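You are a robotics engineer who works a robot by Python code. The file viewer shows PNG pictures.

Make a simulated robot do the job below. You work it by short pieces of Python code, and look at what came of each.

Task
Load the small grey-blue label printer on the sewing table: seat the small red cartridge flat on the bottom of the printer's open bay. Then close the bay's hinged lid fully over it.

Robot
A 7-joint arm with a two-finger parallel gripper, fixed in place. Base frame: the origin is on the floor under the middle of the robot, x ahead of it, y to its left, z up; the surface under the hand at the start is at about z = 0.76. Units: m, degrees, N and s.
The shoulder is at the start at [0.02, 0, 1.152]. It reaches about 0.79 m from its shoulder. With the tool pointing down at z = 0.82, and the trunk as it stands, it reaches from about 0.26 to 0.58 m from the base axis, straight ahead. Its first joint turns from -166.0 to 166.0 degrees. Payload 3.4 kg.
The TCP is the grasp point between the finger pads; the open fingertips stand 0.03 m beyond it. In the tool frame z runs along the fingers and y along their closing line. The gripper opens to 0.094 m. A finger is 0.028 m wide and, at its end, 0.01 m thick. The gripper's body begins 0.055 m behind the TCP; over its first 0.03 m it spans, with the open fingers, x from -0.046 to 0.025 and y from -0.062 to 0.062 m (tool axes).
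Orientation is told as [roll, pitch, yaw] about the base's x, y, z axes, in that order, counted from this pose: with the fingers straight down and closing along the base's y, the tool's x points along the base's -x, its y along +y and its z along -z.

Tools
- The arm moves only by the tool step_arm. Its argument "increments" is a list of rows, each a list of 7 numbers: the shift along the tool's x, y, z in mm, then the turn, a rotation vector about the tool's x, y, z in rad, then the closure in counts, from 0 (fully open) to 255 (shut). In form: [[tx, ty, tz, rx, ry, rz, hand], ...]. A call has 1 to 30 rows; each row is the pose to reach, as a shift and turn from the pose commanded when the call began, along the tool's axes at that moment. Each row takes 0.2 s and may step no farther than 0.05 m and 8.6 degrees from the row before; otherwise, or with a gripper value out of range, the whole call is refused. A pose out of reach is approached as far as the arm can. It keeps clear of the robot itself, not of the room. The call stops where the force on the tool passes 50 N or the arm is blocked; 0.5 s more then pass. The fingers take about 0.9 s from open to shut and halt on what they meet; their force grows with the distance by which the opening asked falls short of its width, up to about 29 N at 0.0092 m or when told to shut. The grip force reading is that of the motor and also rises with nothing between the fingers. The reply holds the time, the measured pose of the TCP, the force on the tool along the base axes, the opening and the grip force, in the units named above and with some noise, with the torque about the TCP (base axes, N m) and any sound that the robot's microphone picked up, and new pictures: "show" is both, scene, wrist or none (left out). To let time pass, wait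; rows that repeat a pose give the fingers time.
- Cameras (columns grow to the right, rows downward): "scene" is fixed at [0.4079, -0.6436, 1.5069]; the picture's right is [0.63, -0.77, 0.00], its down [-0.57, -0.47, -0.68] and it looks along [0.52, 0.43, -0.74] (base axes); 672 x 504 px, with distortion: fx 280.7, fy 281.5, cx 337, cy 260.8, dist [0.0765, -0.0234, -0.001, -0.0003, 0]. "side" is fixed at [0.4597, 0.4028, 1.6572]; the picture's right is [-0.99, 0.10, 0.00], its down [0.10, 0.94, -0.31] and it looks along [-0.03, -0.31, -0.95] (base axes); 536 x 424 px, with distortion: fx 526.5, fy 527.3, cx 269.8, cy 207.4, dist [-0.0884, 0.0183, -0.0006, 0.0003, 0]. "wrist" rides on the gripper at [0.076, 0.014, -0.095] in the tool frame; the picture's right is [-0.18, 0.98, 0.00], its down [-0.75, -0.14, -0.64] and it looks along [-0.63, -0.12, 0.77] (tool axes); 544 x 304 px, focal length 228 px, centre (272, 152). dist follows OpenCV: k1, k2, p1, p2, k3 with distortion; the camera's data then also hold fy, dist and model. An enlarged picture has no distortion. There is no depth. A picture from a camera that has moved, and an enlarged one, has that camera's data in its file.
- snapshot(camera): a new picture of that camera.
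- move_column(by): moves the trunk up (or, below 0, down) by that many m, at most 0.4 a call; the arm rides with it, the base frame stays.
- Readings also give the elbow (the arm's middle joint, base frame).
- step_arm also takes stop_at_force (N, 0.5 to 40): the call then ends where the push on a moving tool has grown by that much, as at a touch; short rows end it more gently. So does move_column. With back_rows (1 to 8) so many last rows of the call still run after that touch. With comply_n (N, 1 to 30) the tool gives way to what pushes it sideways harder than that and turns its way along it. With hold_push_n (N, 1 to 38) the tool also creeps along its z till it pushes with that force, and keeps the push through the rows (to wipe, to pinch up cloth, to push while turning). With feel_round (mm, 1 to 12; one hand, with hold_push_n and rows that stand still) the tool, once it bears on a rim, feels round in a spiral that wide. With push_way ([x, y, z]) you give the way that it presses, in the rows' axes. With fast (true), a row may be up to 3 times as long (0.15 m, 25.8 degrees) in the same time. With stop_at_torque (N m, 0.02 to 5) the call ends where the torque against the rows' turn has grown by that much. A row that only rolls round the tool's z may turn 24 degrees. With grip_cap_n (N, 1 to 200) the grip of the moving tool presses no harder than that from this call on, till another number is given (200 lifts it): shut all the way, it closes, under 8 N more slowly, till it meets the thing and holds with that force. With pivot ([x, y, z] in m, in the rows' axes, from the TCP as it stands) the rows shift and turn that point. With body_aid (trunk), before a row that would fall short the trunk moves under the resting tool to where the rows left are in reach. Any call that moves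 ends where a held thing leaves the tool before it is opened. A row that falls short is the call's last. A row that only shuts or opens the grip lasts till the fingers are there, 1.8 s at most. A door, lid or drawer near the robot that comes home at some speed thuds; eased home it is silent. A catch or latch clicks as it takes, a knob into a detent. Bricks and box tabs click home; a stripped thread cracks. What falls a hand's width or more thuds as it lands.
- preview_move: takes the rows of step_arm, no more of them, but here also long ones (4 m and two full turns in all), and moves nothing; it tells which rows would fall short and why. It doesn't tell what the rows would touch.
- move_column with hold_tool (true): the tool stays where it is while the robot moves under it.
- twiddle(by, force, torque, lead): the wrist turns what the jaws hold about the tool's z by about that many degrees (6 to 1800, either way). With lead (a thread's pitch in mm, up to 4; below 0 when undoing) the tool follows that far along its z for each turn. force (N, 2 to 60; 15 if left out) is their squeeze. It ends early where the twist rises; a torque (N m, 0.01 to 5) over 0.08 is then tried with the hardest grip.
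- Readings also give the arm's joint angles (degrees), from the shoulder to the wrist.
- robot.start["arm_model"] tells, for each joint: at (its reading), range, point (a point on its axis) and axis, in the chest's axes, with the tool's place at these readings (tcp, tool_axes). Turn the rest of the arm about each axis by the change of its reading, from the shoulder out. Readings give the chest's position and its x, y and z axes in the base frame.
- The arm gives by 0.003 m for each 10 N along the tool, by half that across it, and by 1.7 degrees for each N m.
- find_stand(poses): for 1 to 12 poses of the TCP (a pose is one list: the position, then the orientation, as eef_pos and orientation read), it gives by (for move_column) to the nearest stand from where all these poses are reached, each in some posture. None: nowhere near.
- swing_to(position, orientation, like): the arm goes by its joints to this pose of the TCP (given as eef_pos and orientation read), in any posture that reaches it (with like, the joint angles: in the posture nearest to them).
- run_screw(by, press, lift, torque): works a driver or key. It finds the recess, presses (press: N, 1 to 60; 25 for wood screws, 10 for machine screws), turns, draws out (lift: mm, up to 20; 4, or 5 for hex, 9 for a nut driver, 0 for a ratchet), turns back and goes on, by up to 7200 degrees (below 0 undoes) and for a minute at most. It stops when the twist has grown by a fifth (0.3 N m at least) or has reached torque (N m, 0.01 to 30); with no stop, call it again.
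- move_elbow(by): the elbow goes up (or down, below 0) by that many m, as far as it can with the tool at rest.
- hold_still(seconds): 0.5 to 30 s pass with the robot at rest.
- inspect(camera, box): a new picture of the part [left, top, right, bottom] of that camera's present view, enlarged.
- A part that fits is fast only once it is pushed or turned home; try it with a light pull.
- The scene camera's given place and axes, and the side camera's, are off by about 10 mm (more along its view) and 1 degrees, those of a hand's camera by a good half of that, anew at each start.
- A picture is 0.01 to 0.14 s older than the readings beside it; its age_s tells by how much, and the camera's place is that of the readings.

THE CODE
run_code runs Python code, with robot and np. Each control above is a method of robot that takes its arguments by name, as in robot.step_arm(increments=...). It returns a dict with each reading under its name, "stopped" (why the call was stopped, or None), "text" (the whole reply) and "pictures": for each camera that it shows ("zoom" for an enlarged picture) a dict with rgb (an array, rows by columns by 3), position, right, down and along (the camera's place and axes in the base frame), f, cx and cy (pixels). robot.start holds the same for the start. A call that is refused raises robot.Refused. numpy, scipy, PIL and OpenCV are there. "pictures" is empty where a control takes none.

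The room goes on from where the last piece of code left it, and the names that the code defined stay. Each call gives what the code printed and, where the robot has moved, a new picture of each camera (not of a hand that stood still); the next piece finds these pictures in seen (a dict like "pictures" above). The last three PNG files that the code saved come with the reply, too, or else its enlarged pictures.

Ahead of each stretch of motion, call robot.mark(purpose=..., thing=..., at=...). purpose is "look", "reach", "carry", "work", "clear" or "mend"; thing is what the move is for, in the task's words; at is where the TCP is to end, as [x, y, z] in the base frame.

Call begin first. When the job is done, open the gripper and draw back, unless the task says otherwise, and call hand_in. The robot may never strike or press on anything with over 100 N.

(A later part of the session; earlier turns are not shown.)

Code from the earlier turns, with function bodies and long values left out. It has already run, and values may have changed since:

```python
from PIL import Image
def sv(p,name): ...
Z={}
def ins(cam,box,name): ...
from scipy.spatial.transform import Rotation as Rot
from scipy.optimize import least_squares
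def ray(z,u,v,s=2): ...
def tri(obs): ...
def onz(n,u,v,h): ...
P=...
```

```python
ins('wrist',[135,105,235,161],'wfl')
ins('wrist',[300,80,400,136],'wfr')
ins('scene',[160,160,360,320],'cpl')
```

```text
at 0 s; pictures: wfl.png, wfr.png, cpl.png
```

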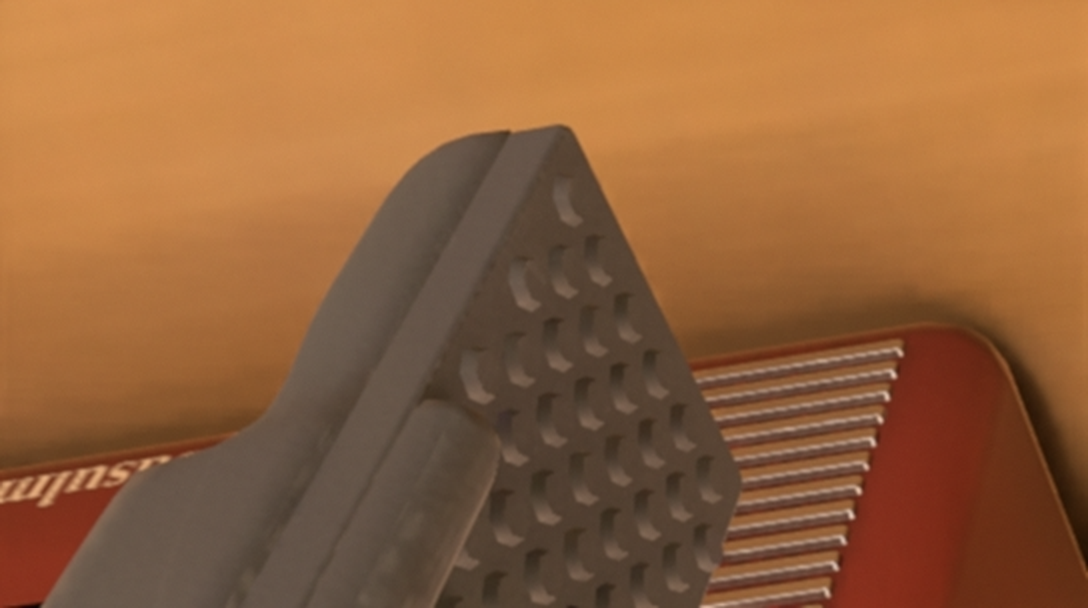

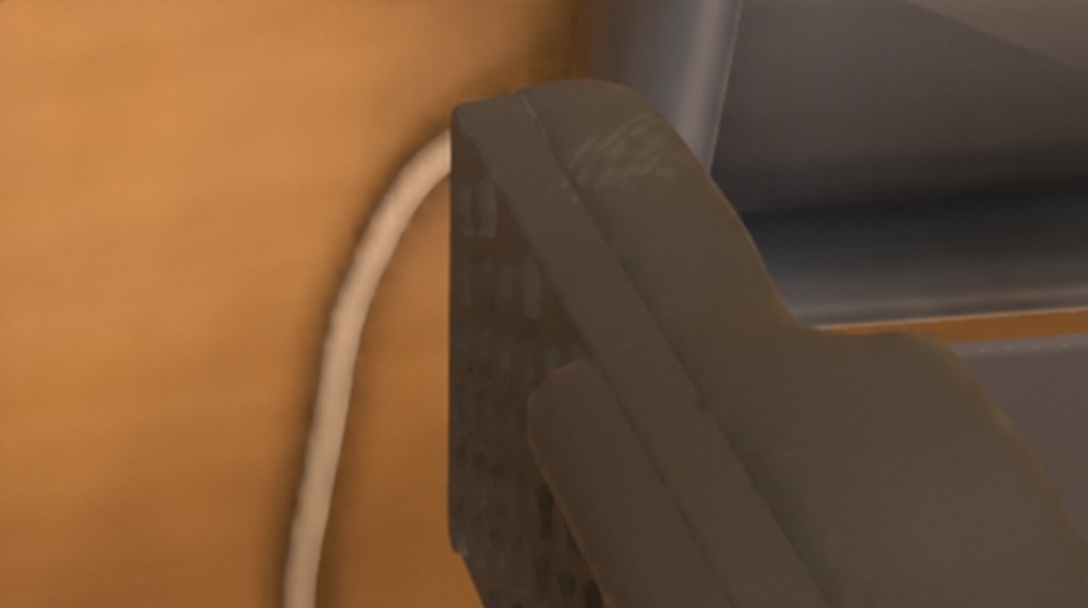

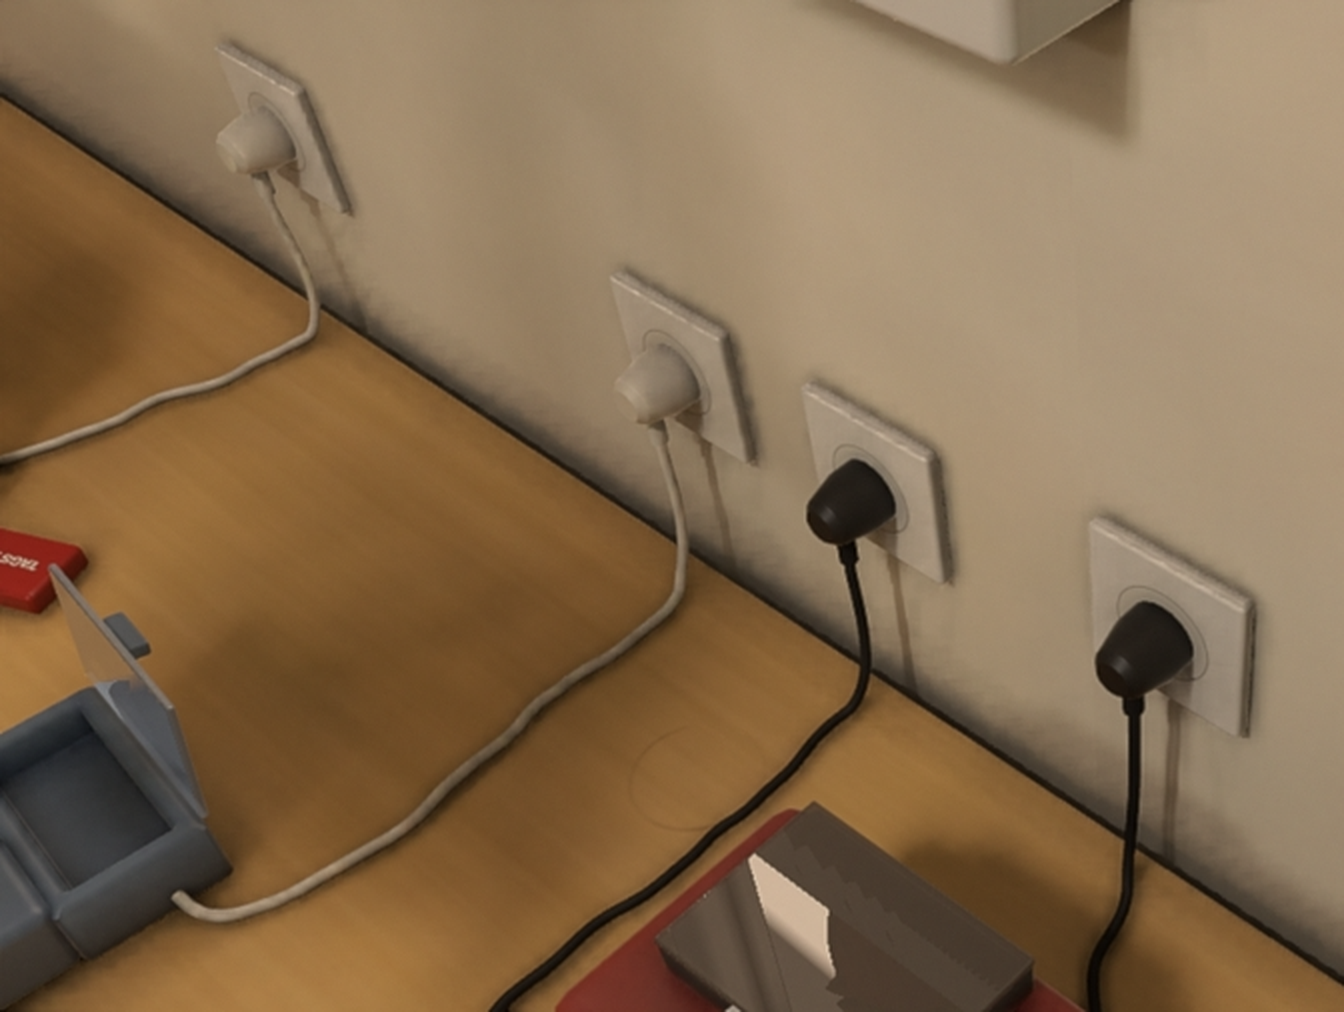

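```python
R0=np.diag([-1.,1,-1])
def Rof(rpy): return Rot.from_euler('xyz',rpy,degrees=True).as_matrix()@R0
def rpyof(R): return Rot.from_matrix(R@R0.T).as_euler('xyz',degrees=True)
st=robot.start
pose0=(np.array(st['eef_pos']),Rof(st['orientation']))
def camname(z):
    if np.allclose(z['position'],st['pictures']['scene']['position']): return 'scene'
    if np.allclose(z['position'],st['pictures']['side']['position']): return 'side'
    return 'wrist'
for n,z in Z.items(): z['cam']=camname(z); z['pose']=pose0
CI={'scene':0,'side':1,'wrist':2}
corr=np.zeros((3,6))
def camof(z,c=None):
    c=corr if c is None else c
    d=c[CI[z['cam']]]
    M=np.stack([z['right'],z['down'],z['along']],1)
    return z['position']+M@d[:3], M@Rot.from_rotvec(d[3:]).as_matrix()
def proj(z,p,c=None,s=2):
    o,M=camof(z,c); q=(np.asarray(p)-o)@M
    u=z['cx']+z['f']*q[...,0]/q[...,2]; v=z['cy']+z['f']*q[...,1]/q[...,2]
    return np.stack([(u+.5)*s-.5,(v+.5)*s-.5],-1)
def ray(z,u,v,s=2):
    u=(u+0.5)/s-0.5; v=(v+0.5)/s-0.5
    o,M=camof(z); d=M@np.array([(u-z['cx'])/z['f'],(v-z['cy'])/z['f'],1]); return o,d/np.linalg.norm(d)
P.update({
'green':[('sg',486,307),('cgl',658,387),('wgl',361,25)],
'red':[('sg',526,506),('cgl',534,249)],
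'gO':[('sg',537,387),('cgl',555,331)],
'mat1':[('sg',433,795),('cgl',579,76),('wgl',970,23)],
'mat2':[('sg',876,753),('cgl',181,394)],
'mat3':[('sg',769,110),('cgl',542,944)],
'mat4':[('cgl',958,537),('wgl',150,208)],
'wheelmark':[('sm',477,272),('cm',514,424)],
'sock1':[('sall',24,63),('cpl',932,452)],
'sock2':[('sall',11,209),('cpl',722,333)],
'sock3a':[('cpl',298,88),('wpl',988,548)],
'sock3b':[('cpl',344,211),('wpl',843,376)],
})
# tool-fixed features: (picture,u,v,tool xyz,sigma m)
F=[('sg',272,346,[-.014,.056,.029],.0015),('sg',421,334,[.014,.056,.029],.0015),
('cg',812,879,[.014,-.055,.029],.002),('cg',973,775,[-.014,-.055,.029],.002),
('wfl',568,122,[.014,-.047,.03],.0007),('wfl',742,478,[-.014,-.047,.03],.0007),
('wfr',452,103,[.014,.047,.03],.0007),('wfr',449,550,[-.014,.047,.03],.0007)]
LEVEL=[['A','B','C','D'],['mat1','mat2','mat3','mat4'],['lidT-','lidT+'],['sock1','sock2','sock3a'],['Tfoot','Tbar','S']]
ZP=[('mat1',0.763,0.006)]
SIG={'sock1':3,'sock2':3,'sock3a':3,'sock3b':3,'wheelmark':2,'lidT-':2,'lidT+':2,'lidB-':3,'lidB+':3}
def BA(verbose=True):
    global corr,PT
    names=list(P); x0=np.concatenate([corr.ravel()]+[tri(P[k])[0] for k in names])
    def res(x,rep=False):
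        c=x[:18].reshape(3,6); pts=dict(zip(names,x[18:].reshape(-1,3))); r=[]
        for i,k in enumerate([1,1,.6]):
            r+=list(c[i,:3]/(np.array([.007,.007,.012])*k))+list(c[i,3:]/(np.radians(.7)*k))
        for k in names:
            for n,u,v in P[k]:
                z=Z[n]; e=(proj(z,pts[k],c)-[u,v])/(2*z['f'])*np.linalg.norm(pts[k]-z['position'])
                r+=list(e/(.0005*SIG.get(k,1)))
                if rep and np.linalg.norm(e)>.0008: print(k,n,np.round(e*1000,1))
        for n,u,v,t,s in F:
            z=Z[n]; p=z['pose'][0]+z['pose'][1]@np.array(t)
            e=(proj(z,p,c)-[u,v])/(2*z['f'])*np.linalg.norm(p-z['position']); r+=list(e/s)
            if rep: print('F',n,np.round(e*1000,1))
        for L in LEVEL:
            h=np.array([pts[k][2] for k in L]); r+=list((h-h.mean())/.0005)
        for k,h,s in ZP: r.append((pts[k][2]-h)/s)
        return np.array(r)
    s=least_squares(res,x0,loss='soft_l1',f_scale=2,x_scale=.01)
    corr=s.x[:18].reshape(3,6); PT=dict(zip(names,s.x[18:].reshape(-1,3)))
    cov=np.linalg.inv(s.jac.T@s.jac); sd=np.sqrt(np.diag(cov))[18:].reshape(-1,3)
    if verbose:
        res(s.x,True); print(corr[:,:3]*1000,np.degrees(corr[:,3:]),s.cost)
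        for k,d in zip(names,sd): print(k,PT[k],np.round(d*1000,1))
BA()
```

```text
lidT+ cc [-0.5 -0.8]
sock1 sall [-1.1 -0.2]
sock1 cpl [-0.8  1.2]
sock3a cpl [0.1 1.3]
sock3a wpl [0.4 1.2]
F sg [ 0.  -0.1]
F sg [ 0.1 -0.4]
F cg [-0.4 -0.6]
F cg [-0.1 -1.5]
F wfl [-0.  -0.2]
F wfl [0.5 0.8]
F wfr [-0.2  0.1]
F wfr [-0.3 -0.9]
[[ 7.4481 -1.6332 30.1572]
 [ 3.2688 -2.8947  9.552 ]
 [ 3.086  -1.6677  0.7506]] [[-0.0896  0.2434  0.3118]
 [-0.2733 -0.5894 -0.2492]
 [-0.0443  0.3861  0.2092]] 17.459299187339052
A [0.4518 0.0577 0.8088] [1.4 1.4 2. ]
B [0.4284 0.06   0.8085] [1.3 1.3 2. ]
C [0.4371 0.1434 0.8085] [1.6 1.9 2. ]
D [0.4606 0.1413 0.8085] [1.6 1.9 2. ]
O [0.4067 0.1442 0.8154] [1.5 1.9 2. ]
lidT- [0.5565 0.0255 0.8765] [1.8 1.5 1.7]
lidT+ [0.5697 0.1508 0.8763] [2.  2.  1.7]
lidB- [0.5442 0.0268 0.8076] [2.  1.8 2.6]
lidB+ [0.5565 0.1528 0.8078] [2.2 2.3 2.5]
Tfoot [0.5885 0.2843 0.78  ] [2.6 3.1 2.5]
Tbar [0.5832 0.2822 0.7797] [2.6 3.  2.5]
S [0.579  0.2998 0.7796] [2.6 3.2 2.5]
green [ 0.3389 -0.208   0.7998] [1.1 1.  2.1]
red [ 0.336  -0.1489  0.8   ] [1.1 0.9 2. ]
gO [ 0.33   -0.1783  0.8068] [1.1 1.  2. ]
mat1 [ 0.3648 -0.0884  0.7681] [1.2 0.8 2.3]
mat2 [ 0.2522 -0.0887  0.7682] [1.4 1.1 2.3]
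mat3 [ 0.2525 -0.2842  0.7683] [1.6 1.6 2.4]
mat4 [ 0.3651 -0.2843  0.7681] [1.4 1.5 2.3]
wheelmark [0.518  0.3275 1.0292] [2.2 3.1 1.5]
sock1 [ 0.8388 -0.1787  0.944 ] [3.5 2.5 2.2]
sock2 [ 0.8394 -0.0404  0.9441] [3.5 2.5 2.2]
sock3a [0.8385 0.3141 0.9438] [4.  3.8 2.3]
sock3b [0.838  0.3148 0.8623] [4.5 4.2 3.1]
at 0 s; pictures: none, as the robot has not moved
```

```python
import cv2
def box_edges(c,R,h):
    s=np.array([[i,j,k] for i in(-1,1) for j in(-1,1) for k in(-1,1)]); V=c+(s*h)@R.T
    return [(V[a],V[b]) for a in range(8) for b in range(a) if np.abs(s[a]-s[b]).sum()==2]
def draw(n,edges,out=None,col=(0,255,255)):
    z=Z[n]; im=np.array(Image.fromarray(z['rgb']).resize((z['rgb'].shape[1]*2,z['rgb'].shape[0]*2),Image.LANCZOS))
    for a,b in edges:
        pa,pb=proj(z,a),proj(z,b); cv2.line(im,tuple(np.round(pa*16).astype(int).tolist()),tuple(np.round(pb*16).astype(int).tolist()),col,1,cv2.LINE_AA,4)
    Image.fromarray(im).save((out or n+'_o')+'.png')
Rz=lambda a:Rot.from_euler('z',a,degrees=True).as_matrix()
# fit a rounded box to the red silhouettes
def redmask(z):
    a=z['rgb'].astype(float); m=((a[...,0]>2.3*a[...,1])&(a[...,0]>50)).astype(np.uint8)
    m=cv2.morphologyEx(m,cv2.MORPH_OPEN,np.ones((3,3),np.uint8))
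    cs,_=cv2.findContours(m,cv2.RETR_EXTERNAL,cv2.CHAIN_APPROX_NONE); return max(cs,key=cv2.contourArea)[:,0,:].astype(float)*2+.5
from scipy.spatial import ConvexHull
sph=np.array([[np.cos(a)*np.cos(b),np.sin(a)*np.cos(b),np.sin(b)] for a in np.radians(np.arange(7.5,360,15)) for b in np.radians(np.arange(-82.5,90,15))])
def rbox(c,R,h,r): return c+(np.sign(sph)*(h-r)+sph*r)@R.T
def sdist(z,V,pts):
    H=ConvexHull(proj(z,V)).equations; return (pts@H[:,:2].T+H[:,2]).max(1)+1
C={n:redmask(Z[n]) for n in('sc','cc','wc')}
C['sc']=C['sc'][(C['sc'][:,1]<495)|(C['sc'][:,0]<455)]
C['cc']=C['cc'][~((C['cc'][:,0]>585)&(C['cc'][:,0]<645)&(C['cc'][:,1]>465))]
def res(x):
    r=[]
    for i,(n,pts) in enumerate(C.items()):
        V=rbox(x[:3],Rz(x[3]),x[4:7],x[7]); z=Z[n]
        k=np.linalg.norm(x[:3]-z['position'])/(2*z['f'])*1000
        r+=list(sdist(z,V,pts[::3]+x[8+2*i:10+2*i]/k)*k)
    return np.r_[r,x[8:]*.5]
s=least_squares(res,[.58,.296,.772,21,.028,.02,.007,.002]+[0]*6,x_scale=[.001]*3+[1]+[.001]*4+[1]*6,loss='soft_l1',f_scale=.3)
print(s.x,np.std(s.fun)); cart=s.x.copy()
print('printer yaw',np.degrees(np.arctan2(*(PT['A']+PT['B']-PT['C']-PT['D'])[:2]*[1,-1])))
for h in(.80,.806):
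    print('bay rim',h,[onz('sp',u,v,h) for u,v in[(387,233),(606,233),(591,670),(369,670)]])
print('bay -y near corner',tri([('sp',605,234),('cp',750,619)]),tri([('sp',388,235),('cp',952,497)]))
print('floor far+y',tri([('cp',796,313),('wp',597,385)]))
for h in(.775,.78,.785): print(h,onz('sp',396,264,h),onz('sp',602,264,h),onz('cp',796,313,h),onz('cp',607,417,h))
print('tab',tri([('sp',167,265),('cp',903,150)]),tri([('sp',159,388),('cp',850,86)]))
print('machine base',onz('cm',897,720,.768),onz('cm',600,884,.768))
```

```text
[ 0.5756  0.2894  0.7803 22.4024  0.0188  0.026   0.0051 -0.0018  4.2559
 -9.3298 -4.4213 -0.3534  0.0832  2.3734] 5.255152457867465
printer yaw -5.937907642776308
bay rim 0.8 [array([0.5324, 0.0398, 0.8   ]), array([0.4827, 0.0448, 0.8   ]), array([0.4941, 0.1479, 0.8   ]), array([0.5428, 0.143 , 0.8   ])]
bay rim 0.806 [array([0.5319, 0.0423, 0.806 ]), array([0.4825, 0.0473, 0.806 ]), array([0.4939, 0.1497, 0.806 ]), array([0.5422, 0.1448, 0.806 ])]
bay -y near corner (array([0.4833, 0.0447, 0.7993]), [np.float64(0.4), np.float64(0.4)]) (array([0.533 , 0.0399, 0.7992]), [np.float64(0.7), np.float64(0.7)])
floor far+y (array([0.5439, 0.1462, 0.7799]), [np.float64(0.0), np.float64(0.0)])
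0.775 [0.5331 0.0373 0.775 ] [0.485  0.0422 0.775 ] [0.5446 0.1515 0.775 ] [0.4954 0.1571 0.775 ]
0.78 [0.5326 0.0394 0.78  ] [0.4848 0.0442 0.78  ] [0.5438 0.146  0.78  ] [0.4949 0.1515 0.78  ]
0.785 [0.5322 0.0414 0.785 ] [0.4847 0.0462 0.785 ] [0.543  0.1404 0.785 ] [0.4944 0.1459 0.785 ]
tab (array([0.5721, 0.0724, 0.8712]), [np.float64(0.1), np.float64(0.1)]) (array([0.5749, 0.1001, 0.8726]), [np.float64(0.1), np.float64(0.1)])
machine base [0.5877 0.3634 0.768 ] [0.4199 0.3643 0.768 ]
at 0 s; pictures: none, as the robot has not moved
```

```python
def redmask(z,th=9):
    hsv=cv2.cvtColor(z['rgb'],cv2.COLOR_RGB2HSV).astype(int); h=(hsv[...,0]+90)%180-90
    m=((np.abs(h)<7)&(hsv[...,1]>110)&(hsv[...,2]>40)).astype(np.uint8)
    m=cv2.morphologyEx(m,cv2.MORPH_OPEN,np.ones((3,3),np.uint8))
    cs,_=cv2.findContours(m,cv2.RETR_EXTERNAL,cv2.CHAIN_APPROX_NONE); return max(cs,key=cv2.contourArea)[:,0,:].astype(float)*2+.5
C={n:redmask(Z[n]) for n in('sc','cc','wc')}
C['sc']=C['sc'][(C['sc'][:,1]<495)|(C['sc'][:,0]<455)]
C['cc']=C['cc'][~((C['cc'][:,0]>585)&(C['cc'][:,0]<645)&(C['cc'][:,1]>465))]
s=least_squares(res,[.58,.296,.772,21,.02,.028,.007,.002]+[0]*6,x_scale=[.001]*3+[1]+[.001]*4+[1]*6,loss='soft_l1',f_scale=.3)
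print(s.x,np.std(s.fun)); cart=s.x.copy()
for n in C: draw(n,box_edges(cart[:3],Rz(cart[3]),cart[4:7]))
```

```text
[ 0.5793  0.2964  0.773  22.352   0.0217  0.0276  0.0074  0.0032  1.2531
  0.2543  0.3156  0.2129 -2.609   1.6777] 0.9219850395032373
at 0 s; pictures: sc_o.png, cc_o.png, wc_o.png
```

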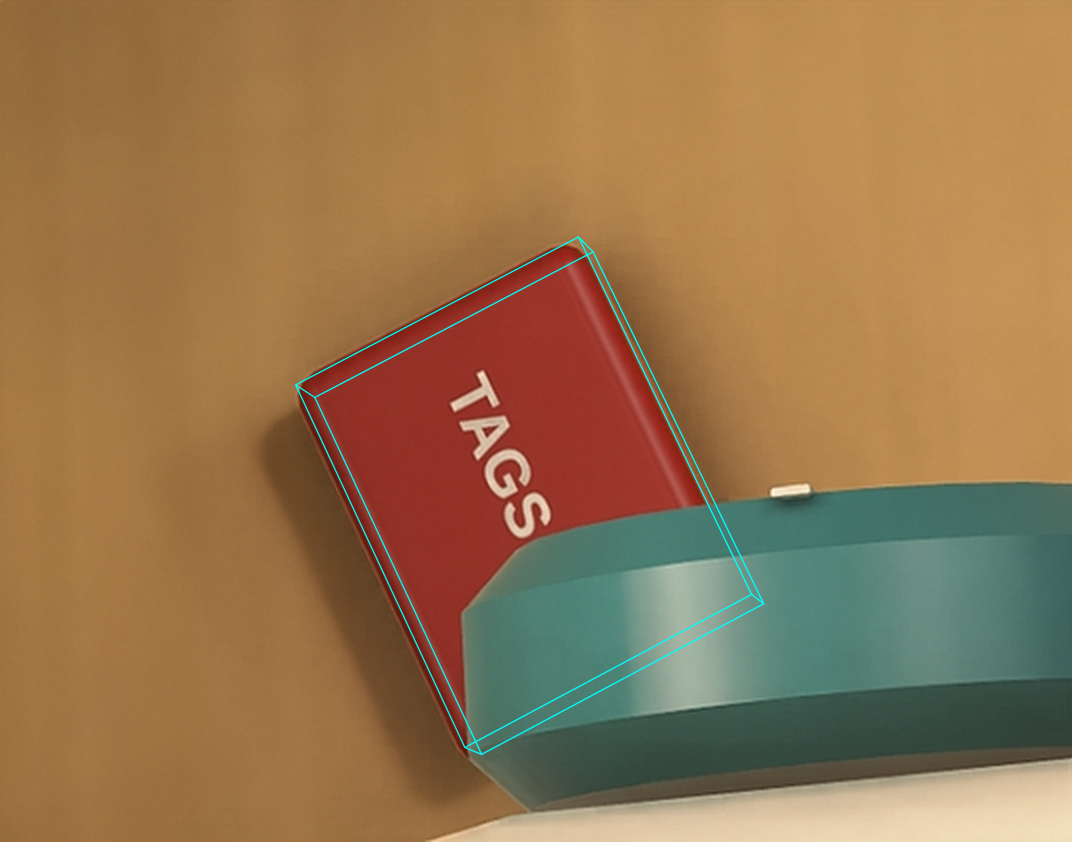

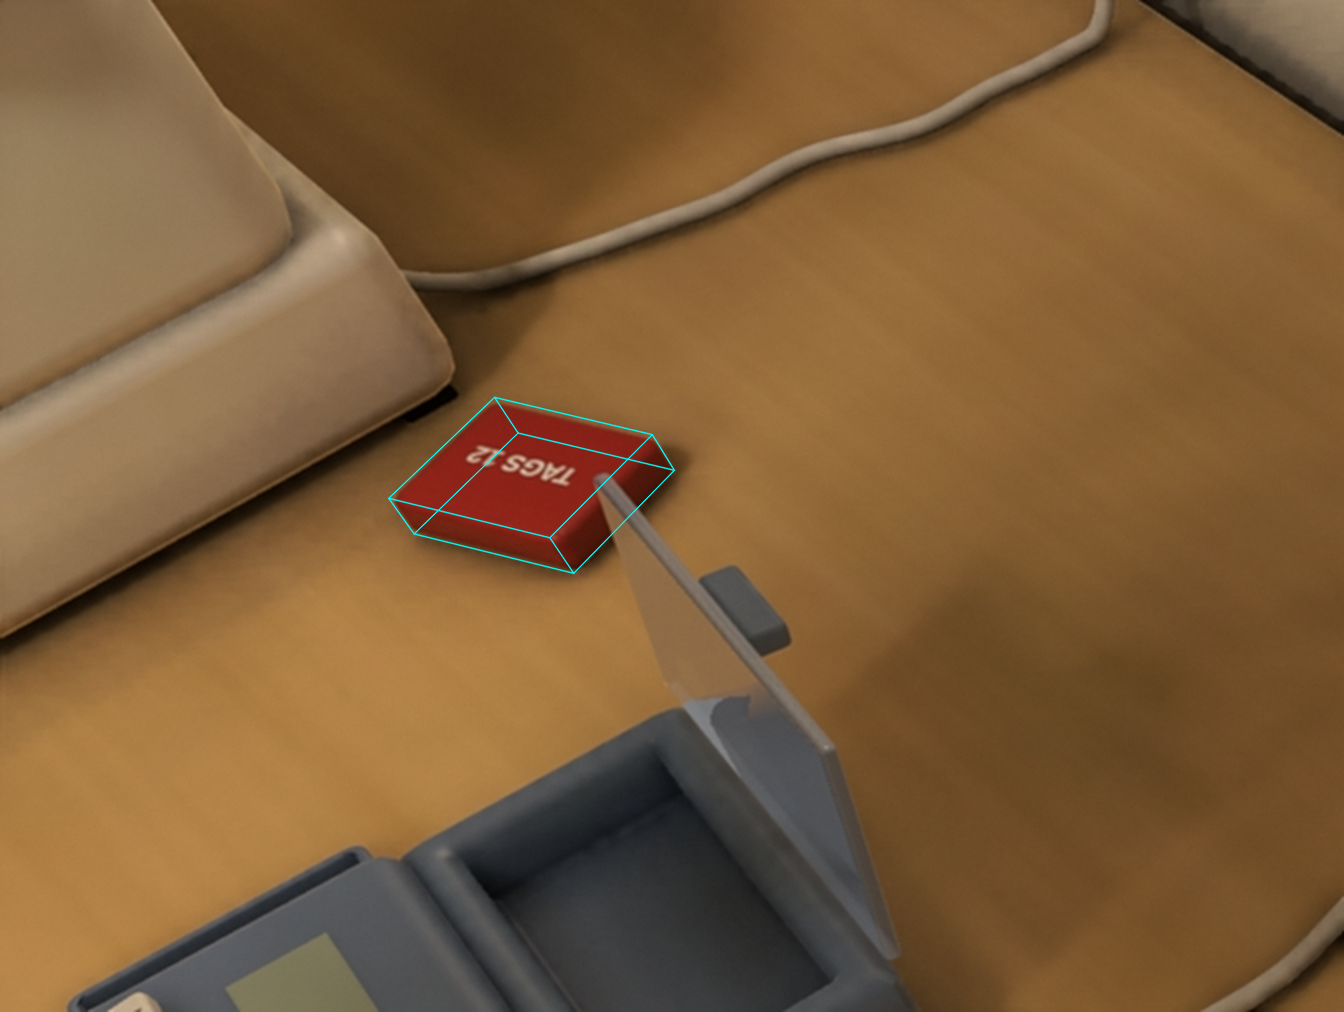

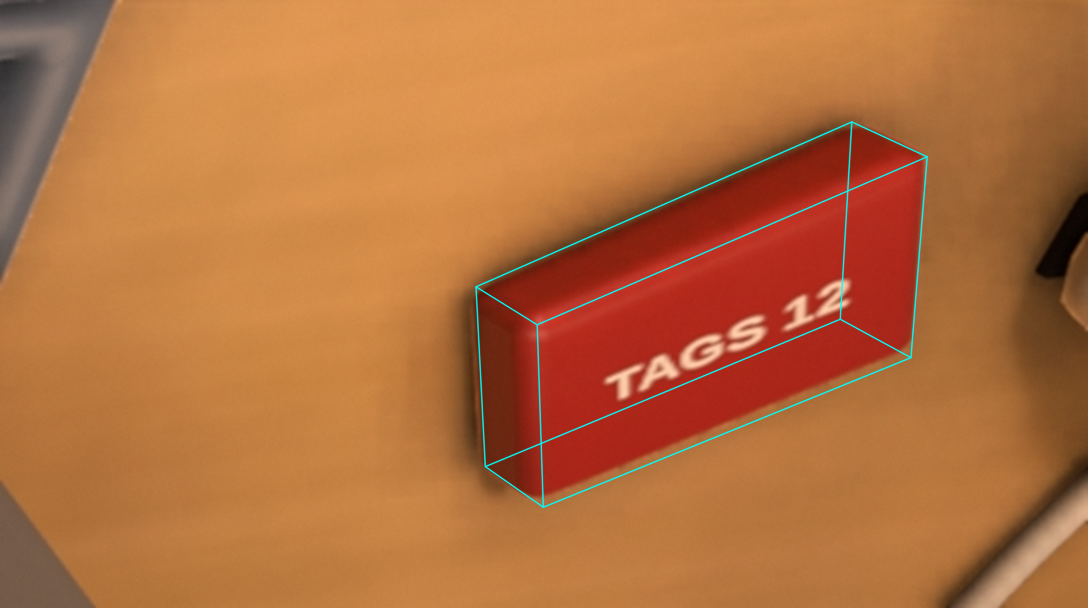

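```python
cur={'r':st}
def ins(cam,box,name):
    z=robot.inspect(camera=cam,box=box)['pictures']['zoom']; Z[name]=z; z['cam']=cam
    z['pose']=(np.array(cur['r']['eef_pos']),Rof(cur['r']['orientation']))
    im=Image.fromarray(z['rgb']); im.resize((im.width*2,im.height*2),Image.LANCZOS).save(name+'.png'); return z
def circ(c,ax,r,n=32):
    ax=np.array(ax,float); ax/=np.linalg.norm(ax); a=np.cross(ax,[.3,.5,.8]); a/=np.linalg.norm(a); b=np.cross(ax,a)
    Q=[c+r*(a*np.cos(t)+b*np.sin(t)) for t in np.linspace(0,2*np.pi,n+1)]; return list(zip(Q[:-1],Q[1:]))
ins('scene',[0,150,220,330],'carm')
p,R=pose0; ax=np.array([.2606,.9654,0]); w=p+[0,0,.205]
E=circ(w-ax*.035,ax,.035)+circ(w+ax*.035,ax,.035)+circ(p+[0,0,.125],[0,0,1],.04)
E+=box_edges(p+R@[-.0105,0,-.07],R,np.array([.0355,.062,.015]))
E+=circ(np.array([.518,.329,.999]),[0,1,0],.031)+circ(np.array([.518,.336,.999]),[0,1,0],.037)
draw('carm',E)
cmd=[pose0[0].copy(),Rof([0,0,0])]
def rows(poses,base=None):
    p0,Rb=base or cmd
    return [list(map(float,np.r_[Rb.T@(p-p0)*1000,Rot.from_matrix(Rb.T@R).as_rotvec(),h])) for p,R,h in poses]
for th in(20,23,25,28):
    Rg=Rof([0,-th,22.2]); tip=np.array([.580,.296,.7665+.014*np.sin(np.radians(th))])+Rz(22.2)@[.005,0,0]; pg=tip-Rg[:,2]*.03
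    print(th,pg,Rg[:,2]); print(robot.preview_move(increments=rows([(pg-Rg[:,2]*.07,Rg,50),(pg,Rg,50)]))['text'])
```

```text
20 [0.5751 0.294  0.7995] [ 0.3167  0.1292 -0.9397]
every row is in reach
23 [0.5738 0.2935 0.7996] [ 0.3618  0.1476 -0.9205]
every row is in reach
25 [0.5729 0.2931 0.7996] [ 0.3913  0.1597 -0.9063]
every row is in reach
28 [0.5716 0.2926 0.7996] [ 0.4347  0.1774 -0.8829]
every row is in reach
at 0 s; pictures: scene, wrist, side, carm.png, carm_o.png
```

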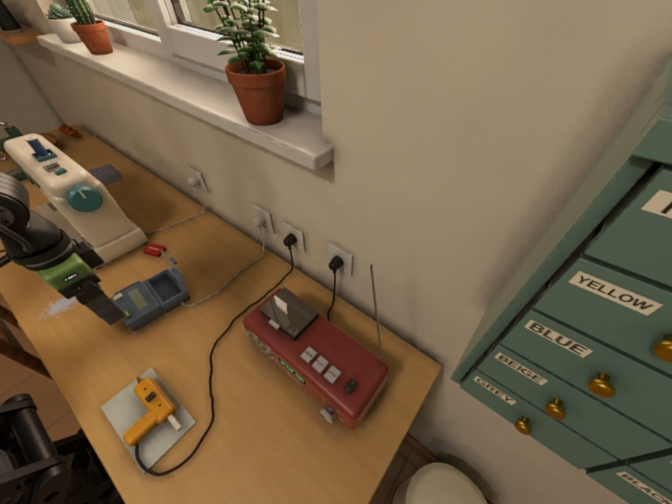

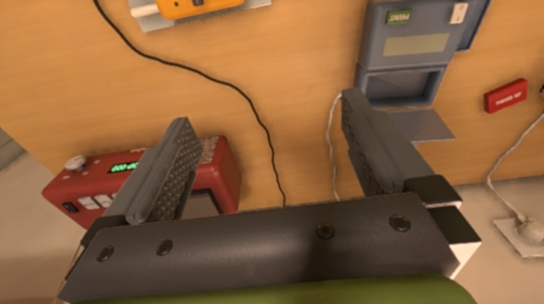

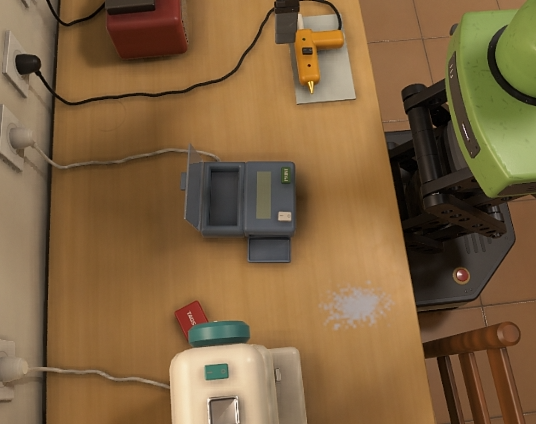

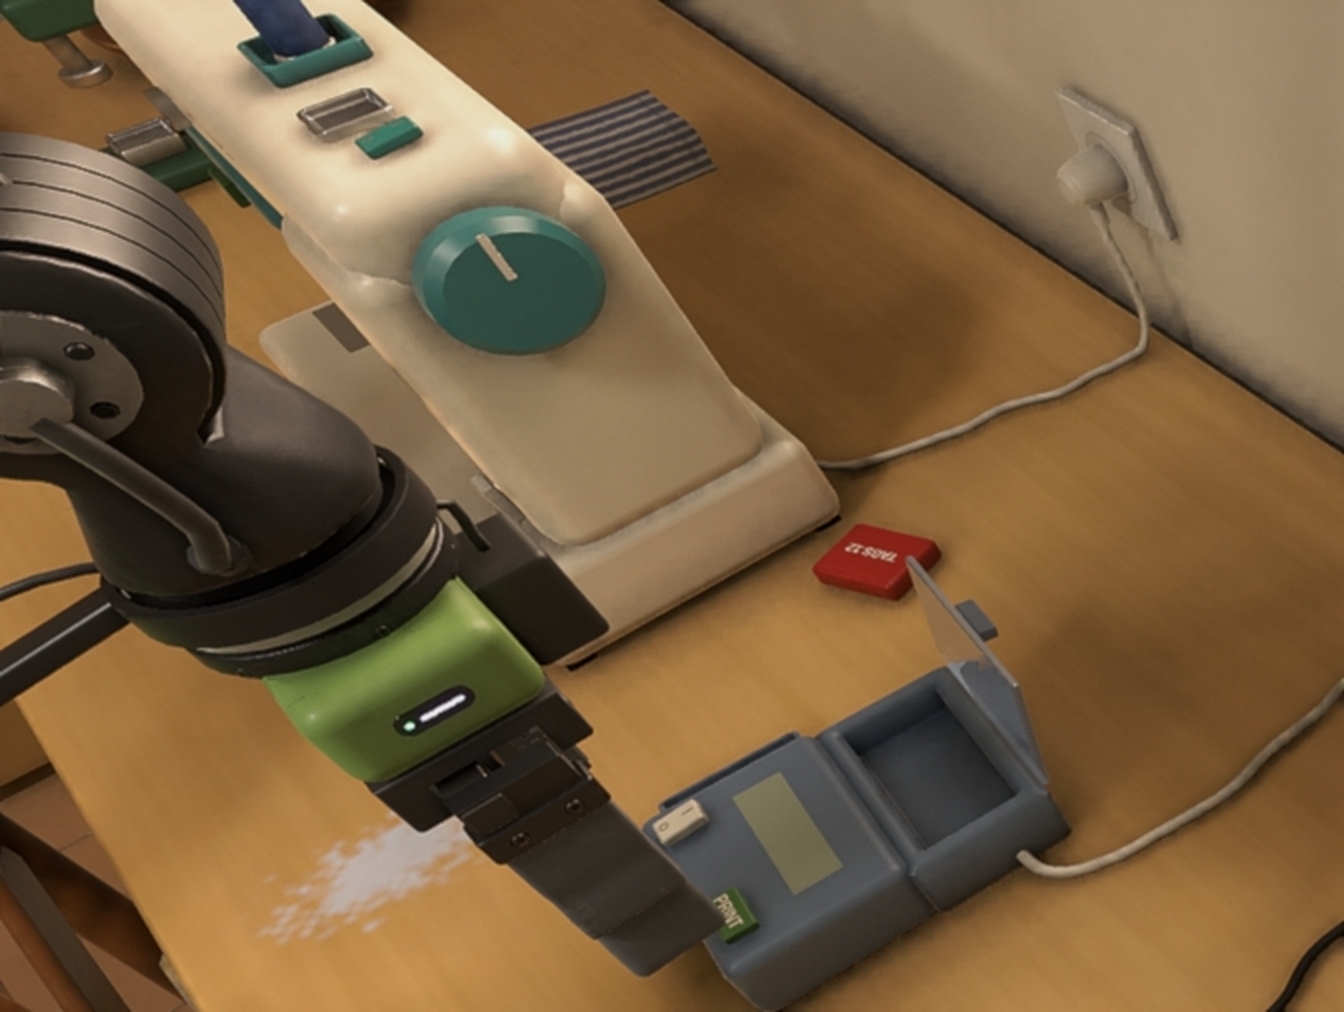

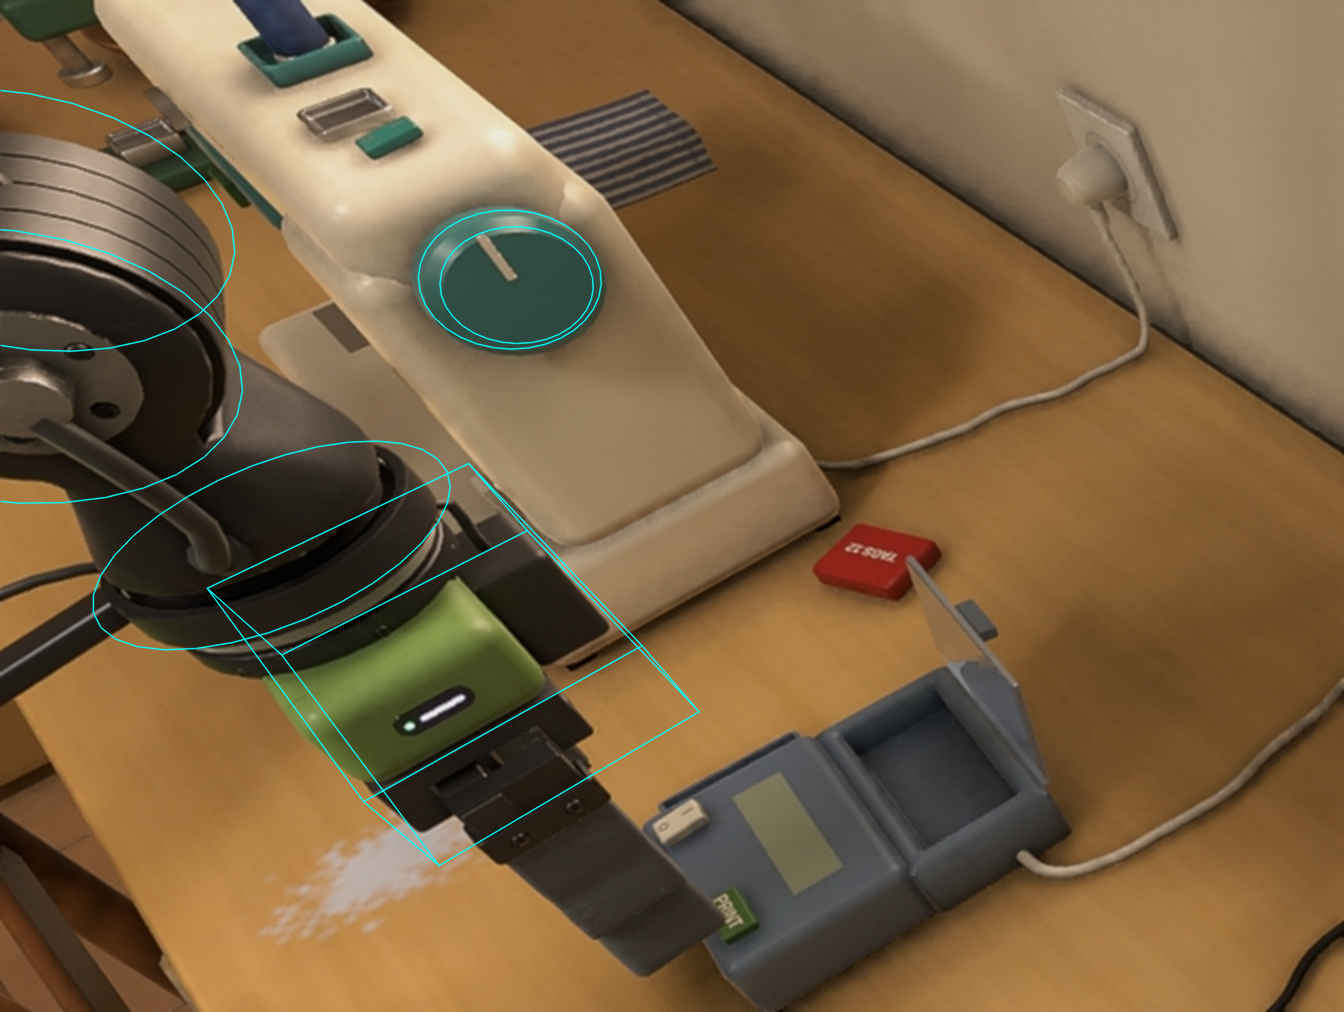

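```python
from scipy.spatial.transform import Slerp
from math import comb
def go(poses,**kw):
    r=robot.step_arm(increments=rows(poses),**kw); cur['r']=r
    if r['stopped'] is None: cmd[0],cmd[1]=poses[-1][0].copy(),poses[-1][1].copy()
    else: cmd[0],cmd[1]=np.array(r['eef_pos']),Rof(r['orientation'])
    print(r['text']); print('cmd',cmd[0],rpyof(cmd[1])); return r
def bez(ctrl,Ra,Rb,ha,hb,n,rot=(0,1)):
    ctrl=np.array(ctrl); m=len(ctrl)-1; t=np.linspace(0,1,400)
    B=sum(comb(m,i)*(t**i*(1-t)**(m-i))[:,None]*ctrl[i] for i in range(m+1))
    L=np.r_[0,np.cumsum(np.linalg.norm(np.diff(B,axis=0),axis=1))]; L/=L[-1]
    S=Slerp([0,1],Rot.from_matrix([Ra,Rb])); out=[]
    for k in range(1,n+1):
        u=k/n; s=.8*(3*u*u-2*u**3)+.2*u
        q=np.clip((s-rot[0])/(rot[1]-rot[0]),0,1)
        out.append((np.array([np.interp(s,L,B[:,j]) for j in range(3)]),S(q).as_matrix(),round(ha+(hb-ha)*q)))
    return out
TH=25; Rg=Rof([0,-TH,22.2]); tip=np.array([.580,.296,.7665+.014*np.sin(np.radians(TH))])+Rz(22.2)@[.005,0,0]; pg=tip-Rg[:,2]*.03
pre=pg-Rg[:,2]*.055
path=bez([cmd[0],cmd[0]+[.03,.15,-.02],pre-Rg[:,2]*.10+[0,-.02,0],pre],cmd[1],Rg,51,51,17,rot=(0,.9))
for p,R,h in path: print(p,h,'wrist',p-R[:,2]*.205)
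print(robot.preview_move(increments=rows(path))['text'])
robot.mark(purpose='reach',thing='small red cartridge',at=pg.tolist())
r=go(path)
ins('wrist',[150,20,400,160],'w1'); ins('wrist',[0,0,544,304],'w1all'); ins('scene',[60,170,220,290],'c1')
```

```text
[ 0.3984 -0.0903  1.0524] 51 wrist [ 0.3964 -0.0907  1.2574]
[ 0.4019 -0.0746  1.0498] 51 wrist [ 0.3966 -0.0757  1.2547]
[ 0.4071 -0.0532  1.0456] 51 wrist [ 0.3972 -0.0554  1.2503]
[ 0.414  -0.0273  1.0395] 51 wrist [ 0.3985 -0.0309  1.2439]
[0.4226 0.002  1.0313] 51 wrist [ 0.4007 -0.0034  1.2351]
[0.4327 0.0338 1.0211] 51 wrist [0.4039 0.0262 1.2239]
[0.4442 0.067  1.0088] 51 wrist [0.4081 0.0568 1.2103]
[0.4567 0.1006 0.9946] 51 wrist [0.4132 0.0876 1.1945]
[0.4699 0.1338 0.9788] 51 wrist [0.4191 0.1176 1.1767]
[0.4835 0.1656 0.9615] 51 wrist [0.4256 0.1459 1.1572]
[0.497  0.195  0.9432] 51 wrist [0.4325 0.1719 1.1364]
[0.5101 0.2212 0.9242] 51 wrist [0.4396 0.1947 1.1149]
[0.5222 0.2433 0.9052] 51 wrist [0.4465 0.2136 1.0933]
[0.5328 0.2608 0.8868] 51 wrist [0.4527 0.2281 1.0727]
[0.5415 0.2732 0.8704] 51 wrist [0.4613 0.2405 1.0562]
[0.5478 0.2808 0.8574] 51 wrist [0.4676 0.248  1.0432]
[0.5514 0.2843 0.8495] 51 wrist [0.4712 0.2516 1.0352]
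every row is in reach
t: 4.5
eef_pos: [0.55, 0.2846, 0.8506]
orientation: [-0.2, -25.1, 22.1]
wrist_force: [0.4, 0.1, -0.5]
moment: [-0.02, 0.0, -0.02]
grip_width: 0.0749
grasp_force: 0.0
joint angles: [-25.7, 74.0, 10.7, 65.0, 12.7, 15.3, -1.8]
elbow: [0.3051, 0.1436, 1.2059]
joints allow a turn about the tool's z of: [260.0, -280.0]
trunk travel left (down, up): [-0.271, 0.114]
chest position: [0.0022, 0.0018, 1.1497]
chest axes: [[1.0, 0.0, -0.0019], [0.0, 1.0, -0.0017], [0.0019, 0.0017, 1.0]]
cmd [0.5514 0.2843 0.8495] [  0.  -25.   22.2]
at 4 s; pictures: scene, wrist, side, w1.png, w1all.png, c1.png
```

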